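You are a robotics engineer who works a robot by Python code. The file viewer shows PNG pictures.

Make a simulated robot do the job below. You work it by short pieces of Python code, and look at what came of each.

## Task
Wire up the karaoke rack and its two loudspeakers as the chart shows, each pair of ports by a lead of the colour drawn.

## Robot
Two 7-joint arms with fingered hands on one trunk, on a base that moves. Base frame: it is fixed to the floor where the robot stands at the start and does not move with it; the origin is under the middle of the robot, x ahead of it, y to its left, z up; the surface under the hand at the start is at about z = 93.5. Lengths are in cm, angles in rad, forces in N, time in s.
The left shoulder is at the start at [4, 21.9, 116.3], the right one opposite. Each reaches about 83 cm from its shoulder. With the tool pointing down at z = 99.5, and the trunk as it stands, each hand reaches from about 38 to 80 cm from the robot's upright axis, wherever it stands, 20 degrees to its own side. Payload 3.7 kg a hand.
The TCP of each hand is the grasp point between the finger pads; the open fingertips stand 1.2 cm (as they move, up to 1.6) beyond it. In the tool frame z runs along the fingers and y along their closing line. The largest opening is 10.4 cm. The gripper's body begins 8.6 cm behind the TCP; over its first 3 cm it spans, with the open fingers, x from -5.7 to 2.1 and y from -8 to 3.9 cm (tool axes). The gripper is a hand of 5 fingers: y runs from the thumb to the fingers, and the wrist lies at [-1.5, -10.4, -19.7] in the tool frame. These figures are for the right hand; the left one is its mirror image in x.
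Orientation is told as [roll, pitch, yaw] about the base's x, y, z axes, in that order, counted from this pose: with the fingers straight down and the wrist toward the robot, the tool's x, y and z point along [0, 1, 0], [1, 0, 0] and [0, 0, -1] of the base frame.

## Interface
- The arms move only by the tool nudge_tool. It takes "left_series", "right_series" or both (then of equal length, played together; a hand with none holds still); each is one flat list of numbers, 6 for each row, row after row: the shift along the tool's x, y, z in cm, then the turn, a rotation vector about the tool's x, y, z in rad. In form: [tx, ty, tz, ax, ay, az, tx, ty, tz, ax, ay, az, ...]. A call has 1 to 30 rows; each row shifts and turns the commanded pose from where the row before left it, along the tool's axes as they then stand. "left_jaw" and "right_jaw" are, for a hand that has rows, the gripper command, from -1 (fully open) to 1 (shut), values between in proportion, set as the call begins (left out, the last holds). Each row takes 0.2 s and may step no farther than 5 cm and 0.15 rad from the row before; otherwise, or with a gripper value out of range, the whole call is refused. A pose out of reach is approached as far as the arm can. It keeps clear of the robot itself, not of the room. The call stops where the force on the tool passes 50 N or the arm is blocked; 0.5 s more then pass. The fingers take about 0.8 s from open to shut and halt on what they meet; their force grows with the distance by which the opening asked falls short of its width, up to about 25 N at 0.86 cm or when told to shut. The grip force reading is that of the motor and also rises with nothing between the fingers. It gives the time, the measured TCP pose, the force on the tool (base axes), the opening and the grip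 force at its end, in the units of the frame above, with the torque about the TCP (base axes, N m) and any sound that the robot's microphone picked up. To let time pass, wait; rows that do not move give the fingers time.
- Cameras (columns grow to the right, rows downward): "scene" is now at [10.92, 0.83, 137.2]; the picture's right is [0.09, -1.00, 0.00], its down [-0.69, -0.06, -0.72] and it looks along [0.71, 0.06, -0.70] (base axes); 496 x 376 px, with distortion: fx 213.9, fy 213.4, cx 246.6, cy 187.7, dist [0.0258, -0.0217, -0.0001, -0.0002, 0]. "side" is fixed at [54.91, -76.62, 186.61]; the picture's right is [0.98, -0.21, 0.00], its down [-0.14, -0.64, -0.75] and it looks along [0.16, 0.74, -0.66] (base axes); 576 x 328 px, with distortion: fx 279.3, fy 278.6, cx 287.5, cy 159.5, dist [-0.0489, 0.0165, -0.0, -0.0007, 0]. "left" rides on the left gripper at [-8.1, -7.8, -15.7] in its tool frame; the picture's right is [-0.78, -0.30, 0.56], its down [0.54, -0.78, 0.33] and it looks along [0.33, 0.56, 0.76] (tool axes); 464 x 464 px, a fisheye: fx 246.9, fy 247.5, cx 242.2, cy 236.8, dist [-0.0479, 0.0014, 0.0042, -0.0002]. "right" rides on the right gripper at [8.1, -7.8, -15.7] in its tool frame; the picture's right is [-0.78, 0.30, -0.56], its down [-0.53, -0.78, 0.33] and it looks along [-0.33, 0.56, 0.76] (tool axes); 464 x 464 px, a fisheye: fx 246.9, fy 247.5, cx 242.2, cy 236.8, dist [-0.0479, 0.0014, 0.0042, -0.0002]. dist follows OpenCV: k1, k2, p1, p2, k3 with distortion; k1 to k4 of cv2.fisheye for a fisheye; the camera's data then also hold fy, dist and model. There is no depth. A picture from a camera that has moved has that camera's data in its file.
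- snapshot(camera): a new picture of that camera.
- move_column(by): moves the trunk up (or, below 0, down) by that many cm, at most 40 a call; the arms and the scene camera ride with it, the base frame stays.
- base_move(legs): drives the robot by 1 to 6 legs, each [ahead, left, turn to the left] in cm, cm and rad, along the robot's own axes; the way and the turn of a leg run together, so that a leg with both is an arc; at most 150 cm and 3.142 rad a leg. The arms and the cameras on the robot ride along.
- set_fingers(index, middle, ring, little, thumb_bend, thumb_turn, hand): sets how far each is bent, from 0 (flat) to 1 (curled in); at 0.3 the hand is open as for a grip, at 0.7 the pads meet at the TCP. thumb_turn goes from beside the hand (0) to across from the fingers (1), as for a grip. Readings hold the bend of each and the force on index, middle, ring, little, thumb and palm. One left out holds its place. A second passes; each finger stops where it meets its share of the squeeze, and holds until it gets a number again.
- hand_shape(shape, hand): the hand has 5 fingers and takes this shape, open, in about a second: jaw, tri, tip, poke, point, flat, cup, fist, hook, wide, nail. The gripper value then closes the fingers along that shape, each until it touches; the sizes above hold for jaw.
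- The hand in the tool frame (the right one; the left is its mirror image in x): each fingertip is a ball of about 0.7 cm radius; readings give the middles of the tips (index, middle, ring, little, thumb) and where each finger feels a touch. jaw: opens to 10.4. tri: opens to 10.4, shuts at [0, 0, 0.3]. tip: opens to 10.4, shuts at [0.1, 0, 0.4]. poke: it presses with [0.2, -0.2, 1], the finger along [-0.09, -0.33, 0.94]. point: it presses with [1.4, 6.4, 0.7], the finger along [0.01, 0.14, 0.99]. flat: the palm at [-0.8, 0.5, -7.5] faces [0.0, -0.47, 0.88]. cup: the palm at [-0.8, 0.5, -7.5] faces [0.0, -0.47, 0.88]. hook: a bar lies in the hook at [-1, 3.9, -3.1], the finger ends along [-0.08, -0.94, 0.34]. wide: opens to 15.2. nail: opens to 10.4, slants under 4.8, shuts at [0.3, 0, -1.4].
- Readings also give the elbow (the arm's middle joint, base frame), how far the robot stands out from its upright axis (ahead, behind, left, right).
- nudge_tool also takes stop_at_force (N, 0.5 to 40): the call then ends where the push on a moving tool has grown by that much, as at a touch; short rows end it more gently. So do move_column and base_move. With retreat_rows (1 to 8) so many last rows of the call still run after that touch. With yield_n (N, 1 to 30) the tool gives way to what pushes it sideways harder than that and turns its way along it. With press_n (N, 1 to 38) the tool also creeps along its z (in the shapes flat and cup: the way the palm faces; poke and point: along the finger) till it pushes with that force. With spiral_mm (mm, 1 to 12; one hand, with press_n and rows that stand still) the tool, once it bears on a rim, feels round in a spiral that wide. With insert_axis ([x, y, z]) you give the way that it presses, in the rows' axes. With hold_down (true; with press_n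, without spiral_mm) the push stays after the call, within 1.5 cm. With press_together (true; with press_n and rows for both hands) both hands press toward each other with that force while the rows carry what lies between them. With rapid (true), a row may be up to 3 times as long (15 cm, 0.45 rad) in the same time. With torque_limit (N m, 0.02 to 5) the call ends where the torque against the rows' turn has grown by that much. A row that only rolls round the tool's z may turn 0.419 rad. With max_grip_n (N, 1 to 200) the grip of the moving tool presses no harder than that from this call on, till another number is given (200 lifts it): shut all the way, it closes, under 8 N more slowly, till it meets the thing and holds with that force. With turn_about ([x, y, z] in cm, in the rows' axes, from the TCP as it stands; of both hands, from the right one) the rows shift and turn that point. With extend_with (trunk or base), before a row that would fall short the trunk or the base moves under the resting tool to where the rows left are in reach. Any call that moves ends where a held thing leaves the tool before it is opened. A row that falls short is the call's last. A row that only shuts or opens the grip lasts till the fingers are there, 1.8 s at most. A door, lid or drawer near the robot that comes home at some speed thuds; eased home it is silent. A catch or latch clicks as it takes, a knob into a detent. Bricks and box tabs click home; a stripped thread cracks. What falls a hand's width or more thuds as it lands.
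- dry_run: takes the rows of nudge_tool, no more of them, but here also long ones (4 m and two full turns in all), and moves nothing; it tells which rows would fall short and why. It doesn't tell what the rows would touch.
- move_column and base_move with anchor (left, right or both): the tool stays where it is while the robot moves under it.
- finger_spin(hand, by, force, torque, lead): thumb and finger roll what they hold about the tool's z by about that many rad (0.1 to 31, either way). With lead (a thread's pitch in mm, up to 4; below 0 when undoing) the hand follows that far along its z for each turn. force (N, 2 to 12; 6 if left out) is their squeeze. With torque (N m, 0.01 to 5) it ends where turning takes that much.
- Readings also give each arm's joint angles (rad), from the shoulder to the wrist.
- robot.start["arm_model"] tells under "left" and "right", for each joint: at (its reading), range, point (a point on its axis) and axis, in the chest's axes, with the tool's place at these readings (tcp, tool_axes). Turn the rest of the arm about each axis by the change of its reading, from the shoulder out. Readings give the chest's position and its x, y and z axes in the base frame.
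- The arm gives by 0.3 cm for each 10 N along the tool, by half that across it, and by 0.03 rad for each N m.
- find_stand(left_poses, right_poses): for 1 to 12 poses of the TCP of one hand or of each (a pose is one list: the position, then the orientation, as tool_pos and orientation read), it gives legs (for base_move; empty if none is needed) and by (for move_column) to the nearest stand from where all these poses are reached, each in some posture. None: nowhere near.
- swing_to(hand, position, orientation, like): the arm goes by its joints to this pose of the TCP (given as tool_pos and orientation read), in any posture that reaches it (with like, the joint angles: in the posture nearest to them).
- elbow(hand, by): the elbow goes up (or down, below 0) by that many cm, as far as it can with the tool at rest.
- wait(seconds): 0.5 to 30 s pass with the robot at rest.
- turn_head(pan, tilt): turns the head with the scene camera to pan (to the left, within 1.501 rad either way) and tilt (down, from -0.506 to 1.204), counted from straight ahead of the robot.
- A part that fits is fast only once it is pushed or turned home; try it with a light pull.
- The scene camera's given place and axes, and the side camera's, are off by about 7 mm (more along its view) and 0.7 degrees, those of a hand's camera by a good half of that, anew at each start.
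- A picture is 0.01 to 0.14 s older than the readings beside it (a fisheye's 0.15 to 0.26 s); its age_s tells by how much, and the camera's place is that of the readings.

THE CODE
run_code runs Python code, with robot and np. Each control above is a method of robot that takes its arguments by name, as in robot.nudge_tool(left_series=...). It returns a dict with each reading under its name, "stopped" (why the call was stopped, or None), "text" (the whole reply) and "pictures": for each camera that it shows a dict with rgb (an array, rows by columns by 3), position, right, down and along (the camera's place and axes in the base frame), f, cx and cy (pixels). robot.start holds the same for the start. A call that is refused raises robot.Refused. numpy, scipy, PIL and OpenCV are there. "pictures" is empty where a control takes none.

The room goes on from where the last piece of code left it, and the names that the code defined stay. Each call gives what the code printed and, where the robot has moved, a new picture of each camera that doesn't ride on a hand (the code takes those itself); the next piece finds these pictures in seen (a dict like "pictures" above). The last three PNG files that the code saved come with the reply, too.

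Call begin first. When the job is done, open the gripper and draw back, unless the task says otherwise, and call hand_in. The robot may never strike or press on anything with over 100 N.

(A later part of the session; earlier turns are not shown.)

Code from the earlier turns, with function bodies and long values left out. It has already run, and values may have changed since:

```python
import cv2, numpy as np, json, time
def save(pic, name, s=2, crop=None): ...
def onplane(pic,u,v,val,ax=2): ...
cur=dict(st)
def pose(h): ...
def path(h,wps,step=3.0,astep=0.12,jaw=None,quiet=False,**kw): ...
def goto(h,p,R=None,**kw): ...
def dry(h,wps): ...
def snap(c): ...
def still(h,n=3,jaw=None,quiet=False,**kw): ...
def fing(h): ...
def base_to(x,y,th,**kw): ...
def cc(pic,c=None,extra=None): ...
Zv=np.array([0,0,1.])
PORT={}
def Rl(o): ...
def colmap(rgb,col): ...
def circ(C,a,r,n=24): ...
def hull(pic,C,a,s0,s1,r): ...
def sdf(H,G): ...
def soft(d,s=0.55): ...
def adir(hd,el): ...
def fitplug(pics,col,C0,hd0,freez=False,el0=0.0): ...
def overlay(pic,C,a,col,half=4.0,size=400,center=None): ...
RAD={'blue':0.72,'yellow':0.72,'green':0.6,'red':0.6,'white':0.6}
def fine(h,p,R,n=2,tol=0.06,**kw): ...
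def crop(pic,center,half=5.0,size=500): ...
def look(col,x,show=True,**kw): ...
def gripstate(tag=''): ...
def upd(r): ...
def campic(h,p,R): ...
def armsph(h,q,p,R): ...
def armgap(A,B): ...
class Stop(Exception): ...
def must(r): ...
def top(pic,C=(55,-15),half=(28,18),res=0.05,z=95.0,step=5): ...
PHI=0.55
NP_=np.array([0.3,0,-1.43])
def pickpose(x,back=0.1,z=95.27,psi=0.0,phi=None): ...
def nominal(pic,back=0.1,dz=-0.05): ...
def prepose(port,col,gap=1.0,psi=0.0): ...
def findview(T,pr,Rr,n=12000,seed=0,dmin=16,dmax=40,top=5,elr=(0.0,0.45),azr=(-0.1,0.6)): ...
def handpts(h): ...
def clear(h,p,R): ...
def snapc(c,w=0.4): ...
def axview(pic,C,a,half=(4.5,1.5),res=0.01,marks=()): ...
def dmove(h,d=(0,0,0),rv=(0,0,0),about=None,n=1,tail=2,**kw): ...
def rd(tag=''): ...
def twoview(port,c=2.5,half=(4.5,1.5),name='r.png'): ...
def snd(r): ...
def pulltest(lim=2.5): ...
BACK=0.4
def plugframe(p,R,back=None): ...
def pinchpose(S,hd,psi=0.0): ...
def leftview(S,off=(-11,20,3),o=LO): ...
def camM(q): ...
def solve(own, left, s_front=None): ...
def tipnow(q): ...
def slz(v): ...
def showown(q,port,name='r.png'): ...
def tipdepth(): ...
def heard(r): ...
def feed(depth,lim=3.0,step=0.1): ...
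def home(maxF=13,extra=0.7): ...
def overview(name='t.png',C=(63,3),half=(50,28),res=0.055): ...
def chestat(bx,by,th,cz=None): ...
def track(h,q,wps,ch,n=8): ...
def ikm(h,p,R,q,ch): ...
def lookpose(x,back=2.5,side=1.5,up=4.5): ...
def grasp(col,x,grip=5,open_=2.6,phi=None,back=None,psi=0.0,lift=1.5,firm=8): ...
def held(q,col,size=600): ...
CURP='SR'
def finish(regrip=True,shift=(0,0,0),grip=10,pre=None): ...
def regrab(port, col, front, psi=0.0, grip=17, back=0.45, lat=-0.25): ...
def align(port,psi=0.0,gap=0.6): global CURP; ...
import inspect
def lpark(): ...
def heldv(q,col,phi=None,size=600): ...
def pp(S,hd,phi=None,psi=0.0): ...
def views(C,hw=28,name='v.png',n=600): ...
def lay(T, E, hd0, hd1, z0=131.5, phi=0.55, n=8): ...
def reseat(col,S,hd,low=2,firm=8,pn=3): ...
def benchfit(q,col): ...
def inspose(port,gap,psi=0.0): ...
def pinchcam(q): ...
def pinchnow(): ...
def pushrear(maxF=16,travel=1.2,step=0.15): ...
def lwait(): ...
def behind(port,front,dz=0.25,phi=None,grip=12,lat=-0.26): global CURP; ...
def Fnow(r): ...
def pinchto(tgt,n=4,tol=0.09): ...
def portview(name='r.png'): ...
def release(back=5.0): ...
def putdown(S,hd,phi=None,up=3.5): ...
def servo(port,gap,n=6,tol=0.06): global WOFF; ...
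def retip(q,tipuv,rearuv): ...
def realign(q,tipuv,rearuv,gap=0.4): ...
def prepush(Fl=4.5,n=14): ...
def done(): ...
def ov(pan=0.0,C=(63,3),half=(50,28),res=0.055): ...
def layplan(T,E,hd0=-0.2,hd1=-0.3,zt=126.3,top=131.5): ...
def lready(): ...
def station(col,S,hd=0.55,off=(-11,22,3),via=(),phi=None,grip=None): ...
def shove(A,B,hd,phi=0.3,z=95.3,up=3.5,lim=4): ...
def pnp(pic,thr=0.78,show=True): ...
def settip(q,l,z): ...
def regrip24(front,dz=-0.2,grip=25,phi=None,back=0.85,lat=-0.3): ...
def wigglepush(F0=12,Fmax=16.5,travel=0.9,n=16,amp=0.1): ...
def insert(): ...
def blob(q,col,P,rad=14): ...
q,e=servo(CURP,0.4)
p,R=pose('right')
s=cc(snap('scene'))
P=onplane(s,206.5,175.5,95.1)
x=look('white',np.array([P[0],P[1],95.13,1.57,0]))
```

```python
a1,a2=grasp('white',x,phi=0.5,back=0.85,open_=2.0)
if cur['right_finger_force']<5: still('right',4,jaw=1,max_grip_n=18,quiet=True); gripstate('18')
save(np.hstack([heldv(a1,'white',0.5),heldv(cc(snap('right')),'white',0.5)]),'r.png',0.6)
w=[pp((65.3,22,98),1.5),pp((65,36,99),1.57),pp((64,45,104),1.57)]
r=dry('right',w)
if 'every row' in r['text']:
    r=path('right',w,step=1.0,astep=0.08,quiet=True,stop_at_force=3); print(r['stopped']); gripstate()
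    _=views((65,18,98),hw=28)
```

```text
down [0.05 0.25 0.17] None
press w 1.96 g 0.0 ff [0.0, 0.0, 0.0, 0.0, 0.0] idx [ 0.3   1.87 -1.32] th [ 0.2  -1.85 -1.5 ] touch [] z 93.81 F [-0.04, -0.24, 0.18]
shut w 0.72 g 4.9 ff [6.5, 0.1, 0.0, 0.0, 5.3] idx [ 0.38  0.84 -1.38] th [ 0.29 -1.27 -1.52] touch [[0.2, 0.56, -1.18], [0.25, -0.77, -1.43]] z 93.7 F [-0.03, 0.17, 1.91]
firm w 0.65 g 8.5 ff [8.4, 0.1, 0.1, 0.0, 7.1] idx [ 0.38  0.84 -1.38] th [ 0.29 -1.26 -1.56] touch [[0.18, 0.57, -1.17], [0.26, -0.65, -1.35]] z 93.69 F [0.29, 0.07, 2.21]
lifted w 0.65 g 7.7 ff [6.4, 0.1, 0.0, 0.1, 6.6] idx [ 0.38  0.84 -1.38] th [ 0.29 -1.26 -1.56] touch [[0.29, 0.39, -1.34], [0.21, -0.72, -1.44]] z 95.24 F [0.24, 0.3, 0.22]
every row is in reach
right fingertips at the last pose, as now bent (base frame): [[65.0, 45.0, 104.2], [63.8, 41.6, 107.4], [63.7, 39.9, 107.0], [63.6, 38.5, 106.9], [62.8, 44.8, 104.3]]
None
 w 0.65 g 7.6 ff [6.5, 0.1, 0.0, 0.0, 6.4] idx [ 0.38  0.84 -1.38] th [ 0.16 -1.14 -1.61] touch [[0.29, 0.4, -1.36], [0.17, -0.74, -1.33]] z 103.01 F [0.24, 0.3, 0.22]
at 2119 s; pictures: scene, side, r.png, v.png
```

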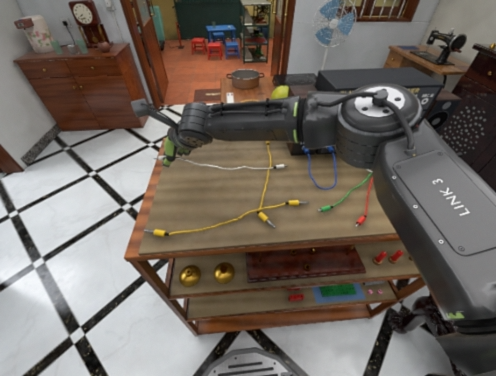

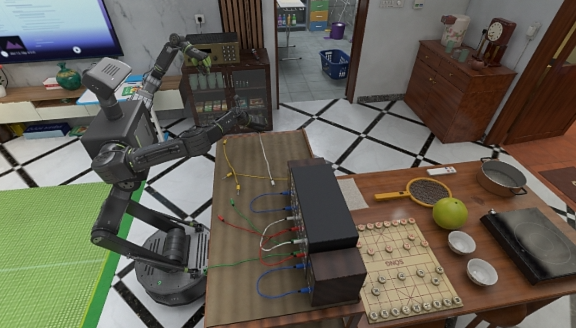

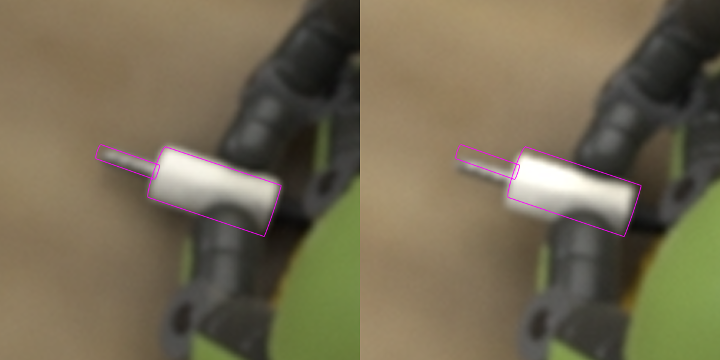

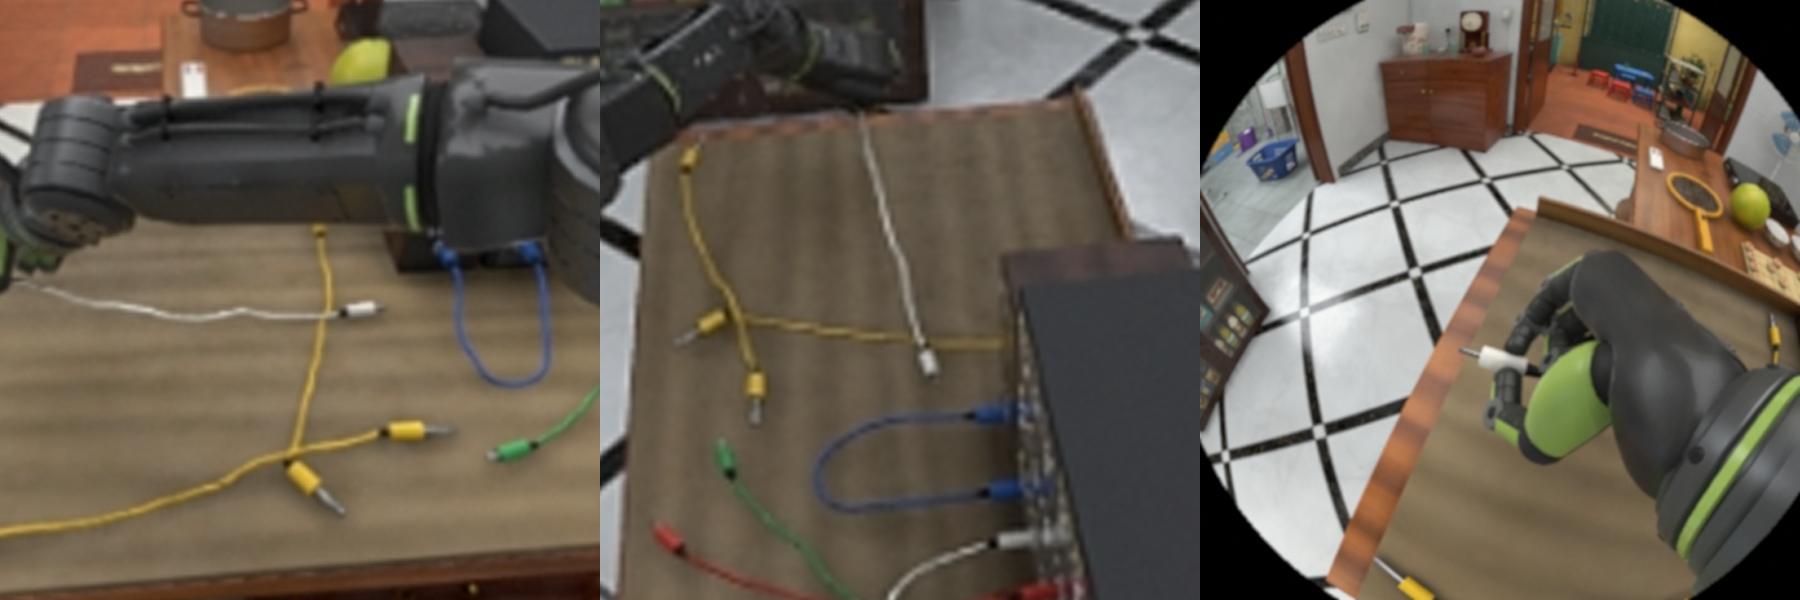

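```python
def grasp(col,x,grip=5,open_=2.1,phi=None,back=0.9,psi=0.0,lift=1.5,firm=8):
    p,R=pickpose(x,back=back,phi=phi,psi=psi); ax=(R.T@-Zv).tolist()
    must(goto('right',p+[0,0,2.0],R,quiet=True,jaw=1-open_/5.2,step=1.5,stop_at_force=6))
    fine('right',p+[0,0,1.2],R,n=2,tol=0.1)
    r=goto('right',p+[0,0,0.45],R,step=0.2,stop_at_force=3,quiet=True)
    if not r['stopped']:
        for i in range(2):
            e=pose('right')[0]-p
            if np.hypot(e[0],e[1])<0.1: break
            goto('right',p+[0,0,0.35],R,quiet=True,stop_at_force=3)
    print('down',pose('right')[0]-p,r['stopped'] and 'touch')
    still('right',5,quiet=True,press_n=2,insert_axis=ax); print('pressed',pose('right')[0]-p,cur['right_finger forces'][:5])
    for k in range(3):
        still('right',7,jaw=1,max_grip_n=grip,quiet=True,press_n=2,insert_axis=ax)
        if not firm: break
        still('right',3,jaw=1,max_grip_n=firm,quiet=True); gripstate('firm')
        if cur['right_finger_force']>firm-1.6 or k==1: break
        still('right',3,jaw=1-(2*RAD[col]+0.1)/5.2,quiet=True)
    a1=cc(snap('right'))
    p0,_=pose('right'); must(goto('right',p0+[0,0,lift],R,step=0.4,quiet=True)); still('right',2,quiet=True); gripstate('lifted')
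    if cur['right_finger_force']<5 and firm: still('right',4,jaw=1,max_grip_n=18,quiet=True); gripstate('18')
    return a1,cc(snap('right'))
x=putdown((64,44),1.57); x=look('white',x,show=False)
a1,a2=grasp('white',x,phi=0.57,back=0.95)
save(np.hstack([heldv(a1,'white',0.57),heldv(a2,'white',0.57)]),'r.png',0.6)
```

```text
down [-0.1  -0.26  0.01] None
plug [63.83 44.59 95.13  1.57 -0.  ] 0.205
down [ 0.03 -0.04  0.31] None
pressed [0.12 0.   0.13] [0.1, 0.0, 0.0, 0.0, 0.0]
firm w 0.55 g 8.4 ff [8.0, 0.1, 0.1, 0.0, 8.3] idx [ 0.4   0.76 -1.27] th [ 0.28 -1.25 -1.52] touch [[0.31, 0.36, -0.94], [0.23, -0.75, -1.13]] z 94.01 F [0.09, -0.14, 2.95]
lifted w 0.49 g 8.0 ff [7.3, 0.0, 0.0, 0.0, 7.3] idx [ 0.4   0.76 -1.27] th [ 0.28 -1.25 -1.52] touch [[0.29, 0.39, -1.0], [0.26, -0.89, -1.05]] z 95.54 F [-0.04, 0.11, -0.14]
at 2138 s; pictures: scene, side, r.png
```

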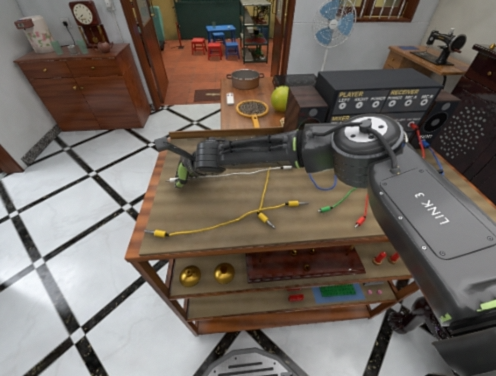

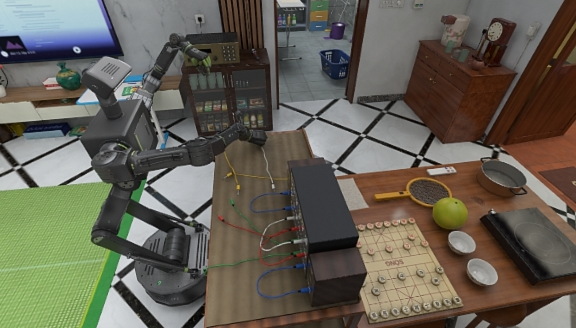

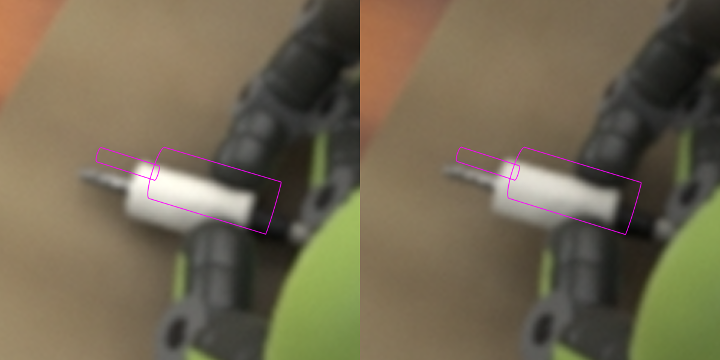

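```python
import linecache, sys
def src(fn):
    co=fn.__code__
    lines=linecache.getlines(co.co_filename)
    i=co.co_firstlineno-1
    out=[lines[i]]
    for l in lines[i+1:]:
        if l.strip()=='' or l.startswith((' ','\t')):
            out.append(l)
        else: break
    return ''.join(out).rstrip()+'\n'
for n in ['upd','pose','goto','path','dry','still','dmove','must','base_to','gripstate','clear','pp','ov','views','look','grasp','heldv','putdown','shove','lay','layplan','lpark','lready','station']:
    try: print(src(globals()[n]))
    except Exception as e: print(n,'ERR',e)
```

```text
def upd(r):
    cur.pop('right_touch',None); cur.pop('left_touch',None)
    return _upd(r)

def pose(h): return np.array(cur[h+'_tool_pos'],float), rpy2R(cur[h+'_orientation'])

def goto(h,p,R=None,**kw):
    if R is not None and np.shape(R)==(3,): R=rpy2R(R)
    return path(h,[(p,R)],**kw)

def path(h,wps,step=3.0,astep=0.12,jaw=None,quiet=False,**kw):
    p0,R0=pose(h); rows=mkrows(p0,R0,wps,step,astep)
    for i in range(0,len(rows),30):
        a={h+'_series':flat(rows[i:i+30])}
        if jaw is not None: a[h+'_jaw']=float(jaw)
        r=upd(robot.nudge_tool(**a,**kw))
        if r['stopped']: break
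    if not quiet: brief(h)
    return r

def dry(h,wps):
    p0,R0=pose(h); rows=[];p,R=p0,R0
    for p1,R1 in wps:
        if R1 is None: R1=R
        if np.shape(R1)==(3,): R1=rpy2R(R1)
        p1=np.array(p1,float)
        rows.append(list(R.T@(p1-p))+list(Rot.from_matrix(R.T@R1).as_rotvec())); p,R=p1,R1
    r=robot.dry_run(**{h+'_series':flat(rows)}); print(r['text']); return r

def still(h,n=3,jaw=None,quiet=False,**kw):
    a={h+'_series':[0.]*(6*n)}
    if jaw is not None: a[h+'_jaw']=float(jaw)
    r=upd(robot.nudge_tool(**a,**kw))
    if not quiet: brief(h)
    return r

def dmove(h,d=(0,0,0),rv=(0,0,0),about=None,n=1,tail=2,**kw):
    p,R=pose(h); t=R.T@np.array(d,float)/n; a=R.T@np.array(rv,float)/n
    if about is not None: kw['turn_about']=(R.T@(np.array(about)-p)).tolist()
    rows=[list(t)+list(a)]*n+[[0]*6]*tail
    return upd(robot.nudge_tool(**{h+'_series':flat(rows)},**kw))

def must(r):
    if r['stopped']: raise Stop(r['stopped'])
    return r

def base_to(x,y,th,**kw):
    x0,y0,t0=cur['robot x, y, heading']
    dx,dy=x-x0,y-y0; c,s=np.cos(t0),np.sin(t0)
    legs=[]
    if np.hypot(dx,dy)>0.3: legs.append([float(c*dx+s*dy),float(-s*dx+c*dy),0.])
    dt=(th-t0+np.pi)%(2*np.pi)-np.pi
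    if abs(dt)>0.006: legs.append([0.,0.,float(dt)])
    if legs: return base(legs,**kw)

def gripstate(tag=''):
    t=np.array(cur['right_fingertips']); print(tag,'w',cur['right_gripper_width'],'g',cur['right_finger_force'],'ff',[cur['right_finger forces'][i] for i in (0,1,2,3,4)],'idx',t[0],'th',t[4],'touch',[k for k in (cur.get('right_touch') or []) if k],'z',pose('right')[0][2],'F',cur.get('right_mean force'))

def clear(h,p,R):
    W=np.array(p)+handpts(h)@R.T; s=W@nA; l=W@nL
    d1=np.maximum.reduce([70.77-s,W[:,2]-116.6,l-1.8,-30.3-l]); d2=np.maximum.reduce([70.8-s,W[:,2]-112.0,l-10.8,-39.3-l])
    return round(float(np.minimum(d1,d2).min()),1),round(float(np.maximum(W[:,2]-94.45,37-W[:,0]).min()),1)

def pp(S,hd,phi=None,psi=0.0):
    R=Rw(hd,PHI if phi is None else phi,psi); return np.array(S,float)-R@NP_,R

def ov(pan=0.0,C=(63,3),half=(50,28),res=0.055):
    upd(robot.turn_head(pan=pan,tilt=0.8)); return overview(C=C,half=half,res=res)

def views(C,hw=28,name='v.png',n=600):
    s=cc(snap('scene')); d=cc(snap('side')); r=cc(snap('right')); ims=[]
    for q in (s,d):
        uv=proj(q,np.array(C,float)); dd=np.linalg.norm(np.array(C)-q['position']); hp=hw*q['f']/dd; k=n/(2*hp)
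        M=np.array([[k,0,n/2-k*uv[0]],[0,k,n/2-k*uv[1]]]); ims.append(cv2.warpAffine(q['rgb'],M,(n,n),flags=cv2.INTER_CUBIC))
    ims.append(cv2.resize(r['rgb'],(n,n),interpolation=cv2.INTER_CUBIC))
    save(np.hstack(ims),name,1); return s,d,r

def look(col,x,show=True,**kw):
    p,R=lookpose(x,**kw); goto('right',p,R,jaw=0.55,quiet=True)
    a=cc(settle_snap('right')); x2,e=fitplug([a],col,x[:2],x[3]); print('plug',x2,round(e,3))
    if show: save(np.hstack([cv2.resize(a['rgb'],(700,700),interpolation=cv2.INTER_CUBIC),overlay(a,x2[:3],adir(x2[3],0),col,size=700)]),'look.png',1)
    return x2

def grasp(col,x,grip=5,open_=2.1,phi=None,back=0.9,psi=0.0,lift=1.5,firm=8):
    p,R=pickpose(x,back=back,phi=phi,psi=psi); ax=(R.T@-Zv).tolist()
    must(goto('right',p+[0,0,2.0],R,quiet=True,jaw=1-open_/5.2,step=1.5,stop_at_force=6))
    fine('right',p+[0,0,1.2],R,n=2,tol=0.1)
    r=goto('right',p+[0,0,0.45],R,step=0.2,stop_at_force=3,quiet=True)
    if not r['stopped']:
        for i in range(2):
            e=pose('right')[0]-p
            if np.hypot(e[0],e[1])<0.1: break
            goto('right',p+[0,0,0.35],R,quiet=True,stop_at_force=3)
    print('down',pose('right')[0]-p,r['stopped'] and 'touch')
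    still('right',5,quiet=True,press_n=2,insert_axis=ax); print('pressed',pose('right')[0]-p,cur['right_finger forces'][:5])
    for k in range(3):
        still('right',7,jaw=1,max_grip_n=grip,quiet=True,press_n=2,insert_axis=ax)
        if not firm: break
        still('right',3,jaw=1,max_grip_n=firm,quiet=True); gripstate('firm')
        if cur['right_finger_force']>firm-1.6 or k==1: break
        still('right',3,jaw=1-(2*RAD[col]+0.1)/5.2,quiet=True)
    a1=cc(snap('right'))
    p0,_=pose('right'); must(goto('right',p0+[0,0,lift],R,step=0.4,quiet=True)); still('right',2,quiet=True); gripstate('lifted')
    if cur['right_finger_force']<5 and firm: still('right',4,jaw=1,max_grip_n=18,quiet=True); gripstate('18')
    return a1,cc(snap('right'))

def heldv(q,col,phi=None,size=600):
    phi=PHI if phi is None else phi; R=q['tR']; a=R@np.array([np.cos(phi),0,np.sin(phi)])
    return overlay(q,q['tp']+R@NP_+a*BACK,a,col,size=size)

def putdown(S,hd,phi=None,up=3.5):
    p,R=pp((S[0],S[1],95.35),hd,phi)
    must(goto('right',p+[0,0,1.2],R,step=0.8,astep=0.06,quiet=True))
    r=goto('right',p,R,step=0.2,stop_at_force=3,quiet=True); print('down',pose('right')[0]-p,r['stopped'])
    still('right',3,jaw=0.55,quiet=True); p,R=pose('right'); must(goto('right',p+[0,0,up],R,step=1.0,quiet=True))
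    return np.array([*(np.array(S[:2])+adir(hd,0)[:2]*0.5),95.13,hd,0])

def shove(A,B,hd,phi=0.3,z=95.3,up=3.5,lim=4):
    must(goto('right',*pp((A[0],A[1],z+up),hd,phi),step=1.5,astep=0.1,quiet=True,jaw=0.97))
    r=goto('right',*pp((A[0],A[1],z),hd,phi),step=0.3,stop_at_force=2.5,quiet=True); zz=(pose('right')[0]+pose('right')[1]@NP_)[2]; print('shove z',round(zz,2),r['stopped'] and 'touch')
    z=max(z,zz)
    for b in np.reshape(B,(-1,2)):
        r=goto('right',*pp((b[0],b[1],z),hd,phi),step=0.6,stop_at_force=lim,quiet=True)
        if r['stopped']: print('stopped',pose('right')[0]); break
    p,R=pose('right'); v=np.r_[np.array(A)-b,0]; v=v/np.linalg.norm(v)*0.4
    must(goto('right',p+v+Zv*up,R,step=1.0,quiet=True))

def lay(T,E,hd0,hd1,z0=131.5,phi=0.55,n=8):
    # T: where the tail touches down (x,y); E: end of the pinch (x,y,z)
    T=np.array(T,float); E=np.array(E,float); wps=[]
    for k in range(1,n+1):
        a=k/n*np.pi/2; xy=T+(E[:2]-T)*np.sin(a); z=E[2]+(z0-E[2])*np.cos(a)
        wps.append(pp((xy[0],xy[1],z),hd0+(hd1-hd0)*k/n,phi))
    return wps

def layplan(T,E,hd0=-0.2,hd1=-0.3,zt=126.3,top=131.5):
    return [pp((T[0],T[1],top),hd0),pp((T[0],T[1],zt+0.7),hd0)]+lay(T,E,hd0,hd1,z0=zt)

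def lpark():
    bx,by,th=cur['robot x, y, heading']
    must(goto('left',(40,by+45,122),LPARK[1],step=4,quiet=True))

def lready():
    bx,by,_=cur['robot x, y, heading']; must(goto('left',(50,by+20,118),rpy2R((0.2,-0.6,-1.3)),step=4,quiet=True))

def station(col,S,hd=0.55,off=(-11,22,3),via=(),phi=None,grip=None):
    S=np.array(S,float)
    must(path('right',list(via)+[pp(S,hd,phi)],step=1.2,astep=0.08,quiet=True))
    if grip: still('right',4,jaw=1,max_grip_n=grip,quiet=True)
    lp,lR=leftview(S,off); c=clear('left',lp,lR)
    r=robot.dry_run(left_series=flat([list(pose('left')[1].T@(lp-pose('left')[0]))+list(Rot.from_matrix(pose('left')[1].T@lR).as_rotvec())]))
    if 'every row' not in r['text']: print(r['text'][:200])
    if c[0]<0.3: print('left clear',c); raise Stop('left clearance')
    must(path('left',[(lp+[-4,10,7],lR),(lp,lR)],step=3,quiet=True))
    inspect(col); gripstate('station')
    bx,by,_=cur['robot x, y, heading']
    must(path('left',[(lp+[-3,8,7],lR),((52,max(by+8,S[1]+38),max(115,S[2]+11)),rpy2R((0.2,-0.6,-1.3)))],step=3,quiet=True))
at 2138 s; pictures: none, as the robot has not moved
```

```python
for n in ['solve','align','settip','realign','servo','insert','feed','prepush','regrip24','wigglepush','done','portview','reseat','snap','cc','snapc','pnp','onplane','tri','blob','Rw']:
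    try: print(src(globals()[n]))
    except Exception as e: print(n,'ERR',e)
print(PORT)
```

```text
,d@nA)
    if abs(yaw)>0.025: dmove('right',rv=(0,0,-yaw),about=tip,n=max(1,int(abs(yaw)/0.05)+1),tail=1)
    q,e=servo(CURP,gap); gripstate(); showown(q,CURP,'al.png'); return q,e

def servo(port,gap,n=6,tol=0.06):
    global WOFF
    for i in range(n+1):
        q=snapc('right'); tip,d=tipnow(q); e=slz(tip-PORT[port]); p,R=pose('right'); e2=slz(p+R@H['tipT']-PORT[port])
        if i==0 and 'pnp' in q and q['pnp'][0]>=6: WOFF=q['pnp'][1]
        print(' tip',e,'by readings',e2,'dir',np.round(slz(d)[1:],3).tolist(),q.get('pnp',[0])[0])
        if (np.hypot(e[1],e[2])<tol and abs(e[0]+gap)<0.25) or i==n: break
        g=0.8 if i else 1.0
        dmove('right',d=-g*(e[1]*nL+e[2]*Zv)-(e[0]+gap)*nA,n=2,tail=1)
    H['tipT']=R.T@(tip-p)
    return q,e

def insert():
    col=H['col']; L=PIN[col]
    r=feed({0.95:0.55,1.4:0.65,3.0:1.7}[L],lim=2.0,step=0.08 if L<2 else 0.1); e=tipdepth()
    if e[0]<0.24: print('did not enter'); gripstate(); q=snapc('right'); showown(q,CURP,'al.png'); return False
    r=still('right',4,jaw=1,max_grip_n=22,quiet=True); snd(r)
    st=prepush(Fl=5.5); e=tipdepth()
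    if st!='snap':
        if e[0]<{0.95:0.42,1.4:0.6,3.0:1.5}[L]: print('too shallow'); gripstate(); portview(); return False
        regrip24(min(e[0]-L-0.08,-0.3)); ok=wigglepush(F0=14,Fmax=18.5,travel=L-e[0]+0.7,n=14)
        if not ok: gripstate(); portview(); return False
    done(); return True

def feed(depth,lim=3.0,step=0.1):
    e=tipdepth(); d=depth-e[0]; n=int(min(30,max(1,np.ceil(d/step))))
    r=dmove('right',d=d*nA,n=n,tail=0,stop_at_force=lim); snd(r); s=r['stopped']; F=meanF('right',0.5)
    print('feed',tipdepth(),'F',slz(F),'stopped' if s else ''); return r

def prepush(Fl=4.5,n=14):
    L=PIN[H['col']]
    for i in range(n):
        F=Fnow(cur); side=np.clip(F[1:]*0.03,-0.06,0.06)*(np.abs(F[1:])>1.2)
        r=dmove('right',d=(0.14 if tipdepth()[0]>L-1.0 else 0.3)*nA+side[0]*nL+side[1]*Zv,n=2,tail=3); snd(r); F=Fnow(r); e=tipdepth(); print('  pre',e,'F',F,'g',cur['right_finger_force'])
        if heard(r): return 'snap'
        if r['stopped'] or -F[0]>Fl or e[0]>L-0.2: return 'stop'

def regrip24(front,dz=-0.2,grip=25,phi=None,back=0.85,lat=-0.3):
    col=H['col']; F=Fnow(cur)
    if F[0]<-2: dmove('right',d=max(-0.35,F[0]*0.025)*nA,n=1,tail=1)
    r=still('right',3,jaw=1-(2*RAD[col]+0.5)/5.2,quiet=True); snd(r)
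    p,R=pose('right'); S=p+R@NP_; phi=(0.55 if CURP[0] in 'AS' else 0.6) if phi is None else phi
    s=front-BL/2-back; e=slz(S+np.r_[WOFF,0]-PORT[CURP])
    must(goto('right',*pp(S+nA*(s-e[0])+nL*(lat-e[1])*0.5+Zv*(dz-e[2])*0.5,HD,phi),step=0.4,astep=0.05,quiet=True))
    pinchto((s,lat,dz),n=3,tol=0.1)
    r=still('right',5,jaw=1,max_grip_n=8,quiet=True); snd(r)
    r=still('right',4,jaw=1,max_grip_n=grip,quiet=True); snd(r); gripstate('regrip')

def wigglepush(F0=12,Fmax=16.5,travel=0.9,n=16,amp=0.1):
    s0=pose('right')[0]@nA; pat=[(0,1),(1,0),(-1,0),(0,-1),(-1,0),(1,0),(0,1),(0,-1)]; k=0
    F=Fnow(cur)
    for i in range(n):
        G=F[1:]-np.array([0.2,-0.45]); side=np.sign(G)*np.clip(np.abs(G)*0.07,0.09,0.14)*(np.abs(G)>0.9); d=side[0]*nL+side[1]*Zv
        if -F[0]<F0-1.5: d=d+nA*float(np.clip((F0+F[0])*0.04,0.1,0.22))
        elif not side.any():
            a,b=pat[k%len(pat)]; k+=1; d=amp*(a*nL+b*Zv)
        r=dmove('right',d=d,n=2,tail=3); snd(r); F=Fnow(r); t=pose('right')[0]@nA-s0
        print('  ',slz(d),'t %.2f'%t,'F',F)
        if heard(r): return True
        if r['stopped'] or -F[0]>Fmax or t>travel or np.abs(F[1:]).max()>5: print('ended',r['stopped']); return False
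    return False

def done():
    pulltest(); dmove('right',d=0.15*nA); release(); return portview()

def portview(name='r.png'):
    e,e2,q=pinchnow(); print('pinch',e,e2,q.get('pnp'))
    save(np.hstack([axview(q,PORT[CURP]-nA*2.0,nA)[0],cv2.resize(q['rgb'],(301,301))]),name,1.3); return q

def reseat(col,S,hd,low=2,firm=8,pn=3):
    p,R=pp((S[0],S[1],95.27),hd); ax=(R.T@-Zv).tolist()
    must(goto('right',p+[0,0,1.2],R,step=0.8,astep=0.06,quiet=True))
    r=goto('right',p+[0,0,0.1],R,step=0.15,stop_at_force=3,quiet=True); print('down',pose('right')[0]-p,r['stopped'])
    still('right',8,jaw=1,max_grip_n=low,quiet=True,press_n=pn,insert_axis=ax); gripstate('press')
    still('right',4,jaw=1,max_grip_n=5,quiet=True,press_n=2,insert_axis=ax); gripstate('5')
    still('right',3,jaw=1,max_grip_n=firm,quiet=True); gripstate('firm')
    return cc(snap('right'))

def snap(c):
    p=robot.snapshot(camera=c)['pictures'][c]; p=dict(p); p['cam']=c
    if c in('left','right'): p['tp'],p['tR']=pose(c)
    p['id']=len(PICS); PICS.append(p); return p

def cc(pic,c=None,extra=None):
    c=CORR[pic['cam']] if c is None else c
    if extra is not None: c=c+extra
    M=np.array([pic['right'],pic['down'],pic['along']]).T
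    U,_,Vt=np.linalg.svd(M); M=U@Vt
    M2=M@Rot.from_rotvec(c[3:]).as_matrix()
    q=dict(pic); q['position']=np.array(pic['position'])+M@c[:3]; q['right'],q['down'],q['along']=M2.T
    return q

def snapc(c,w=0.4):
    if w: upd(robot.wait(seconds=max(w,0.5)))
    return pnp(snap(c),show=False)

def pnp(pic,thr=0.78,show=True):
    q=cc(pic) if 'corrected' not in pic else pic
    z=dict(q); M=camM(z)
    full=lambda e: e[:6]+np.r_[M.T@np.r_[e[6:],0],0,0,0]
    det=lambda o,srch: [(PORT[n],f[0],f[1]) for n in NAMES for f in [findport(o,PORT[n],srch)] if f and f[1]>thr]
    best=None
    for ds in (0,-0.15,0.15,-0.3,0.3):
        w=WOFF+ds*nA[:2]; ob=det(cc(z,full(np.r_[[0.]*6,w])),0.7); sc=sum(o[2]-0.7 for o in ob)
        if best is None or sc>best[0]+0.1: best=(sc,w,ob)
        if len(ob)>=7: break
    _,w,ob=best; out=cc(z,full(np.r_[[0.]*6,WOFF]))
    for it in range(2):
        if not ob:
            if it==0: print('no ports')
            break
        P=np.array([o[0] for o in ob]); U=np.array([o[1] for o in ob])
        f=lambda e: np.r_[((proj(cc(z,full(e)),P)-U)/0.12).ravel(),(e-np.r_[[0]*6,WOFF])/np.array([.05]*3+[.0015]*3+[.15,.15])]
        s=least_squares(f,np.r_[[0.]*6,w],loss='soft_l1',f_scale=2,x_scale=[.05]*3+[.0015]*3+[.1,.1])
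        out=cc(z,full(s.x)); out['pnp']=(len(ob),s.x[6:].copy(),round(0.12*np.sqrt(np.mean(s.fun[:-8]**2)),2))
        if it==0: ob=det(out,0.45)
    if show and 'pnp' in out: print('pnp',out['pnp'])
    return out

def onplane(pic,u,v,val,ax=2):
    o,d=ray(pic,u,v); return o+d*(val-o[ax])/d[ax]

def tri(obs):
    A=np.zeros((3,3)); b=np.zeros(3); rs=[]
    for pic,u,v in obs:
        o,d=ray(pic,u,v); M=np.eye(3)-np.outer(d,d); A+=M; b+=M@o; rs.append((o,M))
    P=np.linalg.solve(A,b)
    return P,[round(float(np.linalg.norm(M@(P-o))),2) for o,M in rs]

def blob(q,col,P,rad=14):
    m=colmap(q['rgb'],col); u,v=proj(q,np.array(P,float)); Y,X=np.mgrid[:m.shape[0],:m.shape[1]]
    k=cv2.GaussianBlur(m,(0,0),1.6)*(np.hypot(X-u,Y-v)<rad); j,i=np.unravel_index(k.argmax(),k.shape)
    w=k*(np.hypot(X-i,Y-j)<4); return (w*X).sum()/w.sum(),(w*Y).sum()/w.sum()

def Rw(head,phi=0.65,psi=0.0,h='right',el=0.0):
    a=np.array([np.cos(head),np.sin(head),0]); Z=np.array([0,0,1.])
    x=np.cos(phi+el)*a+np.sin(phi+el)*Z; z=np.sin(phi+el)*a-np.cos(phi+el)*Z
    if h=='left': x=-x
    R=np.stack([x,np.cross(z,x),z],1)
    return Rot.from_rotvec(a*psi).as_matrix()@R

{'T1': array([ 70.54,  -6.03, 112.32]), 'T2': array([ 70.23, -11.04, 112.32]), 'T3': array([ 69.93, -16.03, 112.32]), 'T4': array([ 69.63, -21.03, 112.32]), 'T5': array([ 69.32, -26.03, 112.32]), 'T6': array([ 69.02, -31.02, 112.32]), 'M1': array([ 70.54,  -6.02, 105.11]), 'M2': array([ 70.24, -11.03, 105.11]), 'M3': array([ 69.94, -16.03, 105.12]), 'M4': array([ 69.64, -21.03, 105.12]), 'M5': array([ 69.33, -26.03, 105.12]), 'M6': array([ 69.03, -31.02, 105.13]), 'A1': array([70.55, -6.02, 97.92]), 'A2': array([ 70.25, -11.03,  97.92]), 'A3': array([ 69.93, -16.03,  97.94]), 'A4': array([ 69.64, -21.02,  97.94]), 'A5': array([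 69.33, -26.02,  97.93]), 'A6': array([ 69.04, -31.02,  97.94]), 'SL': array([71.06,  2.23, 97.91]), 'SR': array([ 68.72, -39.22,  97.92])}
at 2138 s; pictures: none, as the robot has not moved
```

```python
for n in ['solve','align','settip','realign','insp_mod','pulltest','release','pinchto','overview','fine','lookpose','pickpose','leftview','showown','tipnow','tipdepth']:
    try: print(src(globals()[n]))
    except Exception as e: print(n,'ERR',e)
print(src(inspect))
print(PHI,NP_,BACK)
print(cur['robot x, y, heading'],pose('right')[0],cur['right_orientation'],pose('left')[0])
s,d,r=views((62,25,98),hw=32)
```

```text
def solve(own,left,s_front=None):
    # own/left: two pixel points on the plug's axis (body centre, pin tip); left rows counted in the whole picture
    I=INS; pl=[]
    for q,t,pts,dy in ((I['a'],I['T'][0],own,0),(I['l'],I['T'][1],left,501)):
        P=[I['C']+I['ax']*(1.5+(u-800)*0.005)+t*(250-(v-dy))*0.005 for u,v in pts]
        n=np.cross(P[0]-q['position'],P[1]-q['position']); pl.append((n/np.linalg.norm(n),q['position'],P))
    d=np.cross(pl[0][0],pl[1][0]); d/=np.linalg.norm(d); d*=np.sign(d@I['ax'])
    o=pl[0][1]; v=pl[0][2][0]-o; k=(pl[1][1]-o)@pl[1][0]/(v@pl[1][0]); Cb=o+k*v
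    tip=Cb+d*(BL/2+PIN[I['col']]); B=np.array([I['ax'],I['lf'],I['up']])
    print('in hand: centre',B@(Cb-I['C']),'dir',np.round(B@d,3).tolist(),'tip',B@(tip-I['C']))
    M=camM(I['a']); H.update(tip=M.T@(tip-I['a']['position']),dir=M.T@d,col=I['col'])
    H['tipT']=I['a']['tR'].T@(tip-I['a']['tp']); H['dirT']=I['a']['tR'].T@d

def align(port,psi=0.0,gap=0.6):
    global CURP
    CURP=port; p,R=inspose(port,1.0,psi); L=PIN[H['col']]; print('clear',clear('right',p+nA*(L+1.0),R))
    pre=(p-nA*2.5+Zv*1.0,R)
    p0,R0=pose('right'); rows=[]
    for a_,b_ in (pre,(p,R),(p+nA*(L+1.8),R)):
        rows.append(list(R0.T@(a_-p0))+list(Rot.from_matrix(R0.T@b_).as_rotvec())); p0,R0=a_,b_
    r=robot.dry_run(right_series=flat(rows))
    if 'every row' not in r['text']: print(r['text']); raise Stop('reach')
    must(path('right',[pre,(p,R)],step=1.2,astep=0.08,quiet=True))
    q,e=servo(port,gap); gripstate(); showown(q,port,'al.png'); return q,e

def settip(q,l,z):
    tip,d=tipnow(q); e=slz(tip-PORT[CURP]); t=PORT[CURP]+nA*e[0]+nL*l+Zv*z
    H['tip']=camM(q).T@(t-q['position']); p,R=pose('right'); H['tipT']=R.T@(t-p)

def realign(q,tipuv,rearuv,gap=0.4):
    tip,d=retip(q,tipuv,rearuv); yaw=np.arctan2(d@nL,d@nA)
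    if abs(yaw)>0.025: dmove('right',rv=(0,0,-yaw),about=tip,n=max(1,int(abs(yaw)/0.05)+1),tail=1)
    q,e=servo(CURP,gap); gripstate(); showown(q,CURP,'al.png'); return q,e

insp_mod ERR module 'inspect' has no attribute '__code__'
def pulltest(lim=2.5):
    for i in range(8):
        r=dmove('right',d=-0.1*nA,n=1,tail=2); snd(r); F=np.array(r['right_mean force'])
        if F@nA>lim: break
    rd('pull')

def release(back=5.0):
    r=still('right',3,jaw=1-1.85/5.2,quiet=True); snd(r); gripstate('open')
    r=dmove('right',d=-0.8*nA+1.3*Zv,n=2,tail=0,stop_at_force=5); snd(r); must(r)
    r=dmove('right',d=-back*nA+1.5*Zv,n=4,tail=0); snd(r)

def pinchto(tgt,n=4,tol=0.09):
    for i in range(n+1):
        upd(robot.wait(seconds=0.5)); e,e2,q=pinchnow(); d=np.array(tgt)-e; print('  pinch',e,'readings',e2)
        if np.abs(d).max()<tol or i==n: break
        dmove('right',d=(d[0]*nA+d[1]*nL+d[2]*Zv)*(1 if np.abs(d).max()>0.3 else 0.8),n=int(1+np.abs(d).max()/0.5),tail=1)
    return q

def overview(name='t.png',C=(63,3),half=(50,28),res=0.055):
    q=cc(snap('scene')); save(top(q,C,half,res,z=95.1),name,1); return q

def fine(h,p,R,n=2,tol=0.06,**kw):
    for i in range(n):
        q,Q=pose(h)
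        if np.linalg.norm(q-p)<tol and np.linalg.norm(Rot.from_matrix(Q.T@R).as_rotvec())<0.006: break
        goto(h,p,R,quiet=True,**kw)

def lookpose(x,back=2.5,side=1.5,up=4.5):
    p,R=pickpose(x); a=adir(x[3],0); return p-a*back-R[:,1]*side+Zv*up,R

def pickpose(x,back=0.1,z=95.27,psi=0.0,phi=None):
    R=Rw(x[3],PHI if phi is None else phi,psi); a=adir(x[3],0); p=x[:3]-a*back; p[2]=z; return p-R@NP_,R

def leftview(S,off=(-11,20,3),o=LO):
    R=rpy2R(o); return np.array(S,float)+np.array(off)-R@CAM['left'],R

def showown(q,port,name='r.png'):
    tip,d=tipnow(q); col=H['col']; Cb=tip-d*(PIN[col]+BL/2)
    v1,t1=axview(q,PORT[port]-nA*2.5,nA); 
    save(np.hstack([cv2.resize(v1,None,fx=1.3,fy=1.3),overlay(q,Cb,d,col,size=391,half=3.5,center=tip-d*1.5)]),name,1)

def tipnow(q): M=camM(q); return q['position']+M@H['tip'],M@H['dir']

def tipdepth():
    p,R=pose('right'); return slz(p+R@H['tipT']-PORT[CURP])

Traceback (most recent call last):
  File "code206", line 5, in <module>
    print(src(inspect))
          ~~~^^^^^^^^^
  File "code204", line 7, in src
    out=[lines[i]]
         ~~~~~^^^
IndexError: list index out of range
at 2138 s; pictures: none, as the robot has not moved
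```

```python
print(inspect, type(inspect))
print(PHI,NP_,BACK)
print(cur['robot x, y, heading'],pose('right')[0],cur['right_orientation'],pose('left')[0])
s,d,r=views((62,25,98),hw=32)
gripstate()
```

```text
<function inspect at 0x7f6c23d0c540> <class 'function'>
0.55 [ 0.3   0.   -1.43] 0.4
[4.59, 30.19, -0.042] [63.69 44.23 95.54] [0.573, 0.006, -0.009] [ 40.85  75.16 122.12]
 w 0.49 g 8.0 ff [7.3, 0.0, 0.0, 0.0, 7.3] idx [ 0.4   0.76 -1.27] th [ 0.28 -1.25 -1.52] touch [[0.29, 0.39, -1.0], [0.26, -0.89, -1.05]] z 95.54 F [-0.04, 0.11, -0.14]
at 2138 s; pictures: v.png
```

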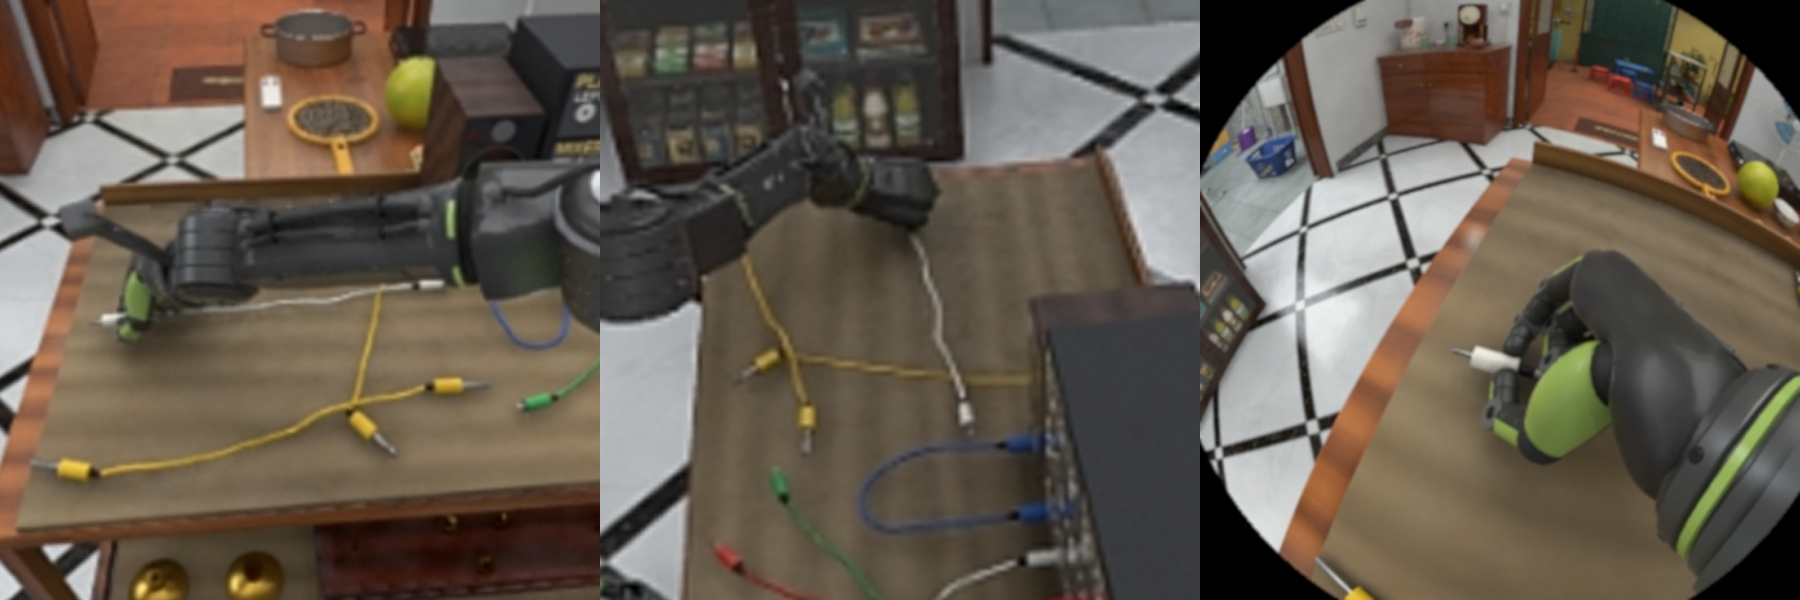

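```python
p,R=pose('right'); S0_=p+R@NP_; print(S0_)
w=lay((63,17),(S0_[0],S0_[1],S0_[2]),0.6,1.57,z0=125.5,phi=0.55,n=8)
wps=w[::-1][1:]+[pp((63,17,125.5),0.6),pp((61,17,132.5),0.4)]
r=dry('right',wps)
if 'every row' in r['text']:
    must(path('right',wps,step=1.5,astep=0.08)); upd(robot.wait(seconds=1.5)); gripstate()
    s,d,r=views((60,17,112),hw=30)
```

```text
[63.69 43.71 96.9 ]
every row is in reach
right fingertips at the last pose, as now bent (base frame): [[61.4, 16.4, 132.4], [57.8, 16.1, 135.6], [56.1, 15.5, 135.3], [54.9, 15.1, 135.1], [60.4, 18.2, 132.5]]
right p [ 61.51  17.3  130.97] o [0.55, -0.005, -1.165] F [0.9, 0.4, 0.2] w 0.48 g 7.8 el [29.02, -0.81, 140.99] stop None
 w 0.48 g 7.8 ff [7.1, 0.0, 0.0, 0.0, 6.7] idx [ 0.4   0.76 -1.27] th [ 0.28 -1.25 -1.52] touch [[0.25, 0.37, -1.0], [0.33, -0.76, -0.98]] z 130.95 F [0.24, -0.17, -0.22]
at 2149 s; pictures: scene, side, v.png
```

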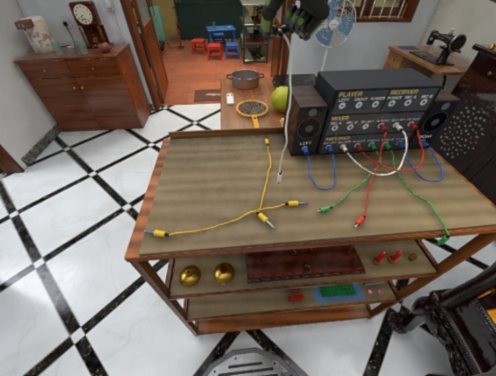

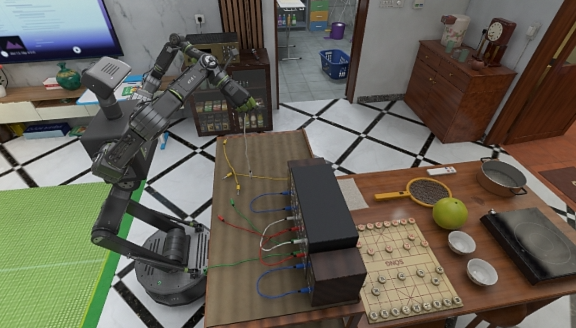

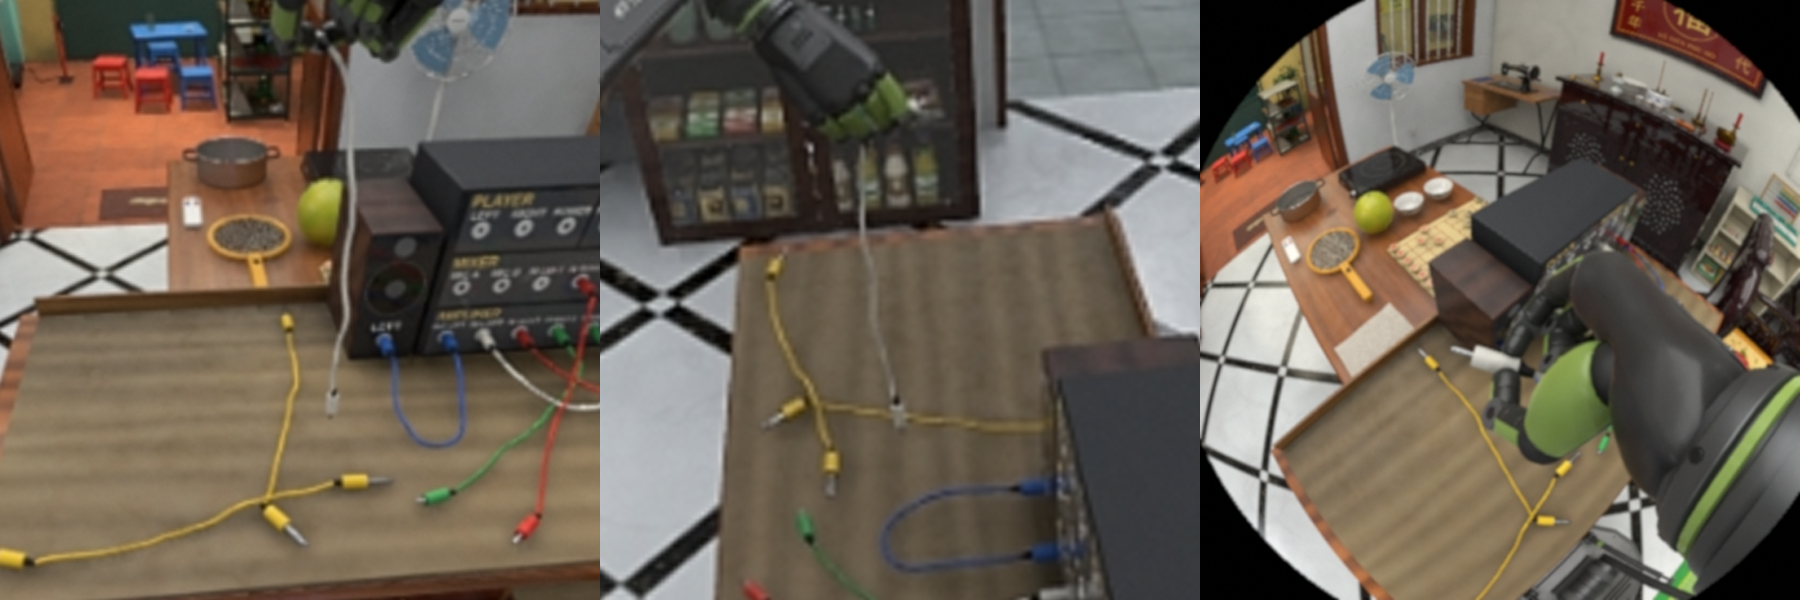

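```python
must(goto('right',*pp((61,14.5,132.5),0.1),step=1.0,astep=0.06))
base_to(4.6,15,-0.04,anchor='right'); print(cur['robot x, y, heading'])
upd(robot.turn_head(pan=-0.1,tilt=0.7)); upd(robot.wait(seconds=1.0)); gripstate()
s,d,r=views((58,12,105),hw=24)
p,R=pose('right'); print(p+R@NP_)
```

```text
right p [ 61.35  14.49 131.26] o [0.553, 0.001, -1.478] F [0.2, -0.3, -0.4] w 0.48 g 8.3 el [29.55, 1.95, 141.53] stop None
base [4.29, 15.02, -0.051] None [57.9, 32.2, 60.9, 28.2]
[4.29, 15.02, -0.051]
 w 0.48 g 7.9 ff [7.1, 0.0, 0.1, 0.1, 6.8] idx [ 0.4   0.76 -1.27] th [ 0.28 -1.25 -1.52] touch [[0.39, 0.4, -1.05], [0.31, -0.85, -0.96]] z 131.29 F [-0.06, 0.0, -0.39]
[ 60.88  14.81 132.66]
at 2160 s; pictures: scene, side, v.png
```

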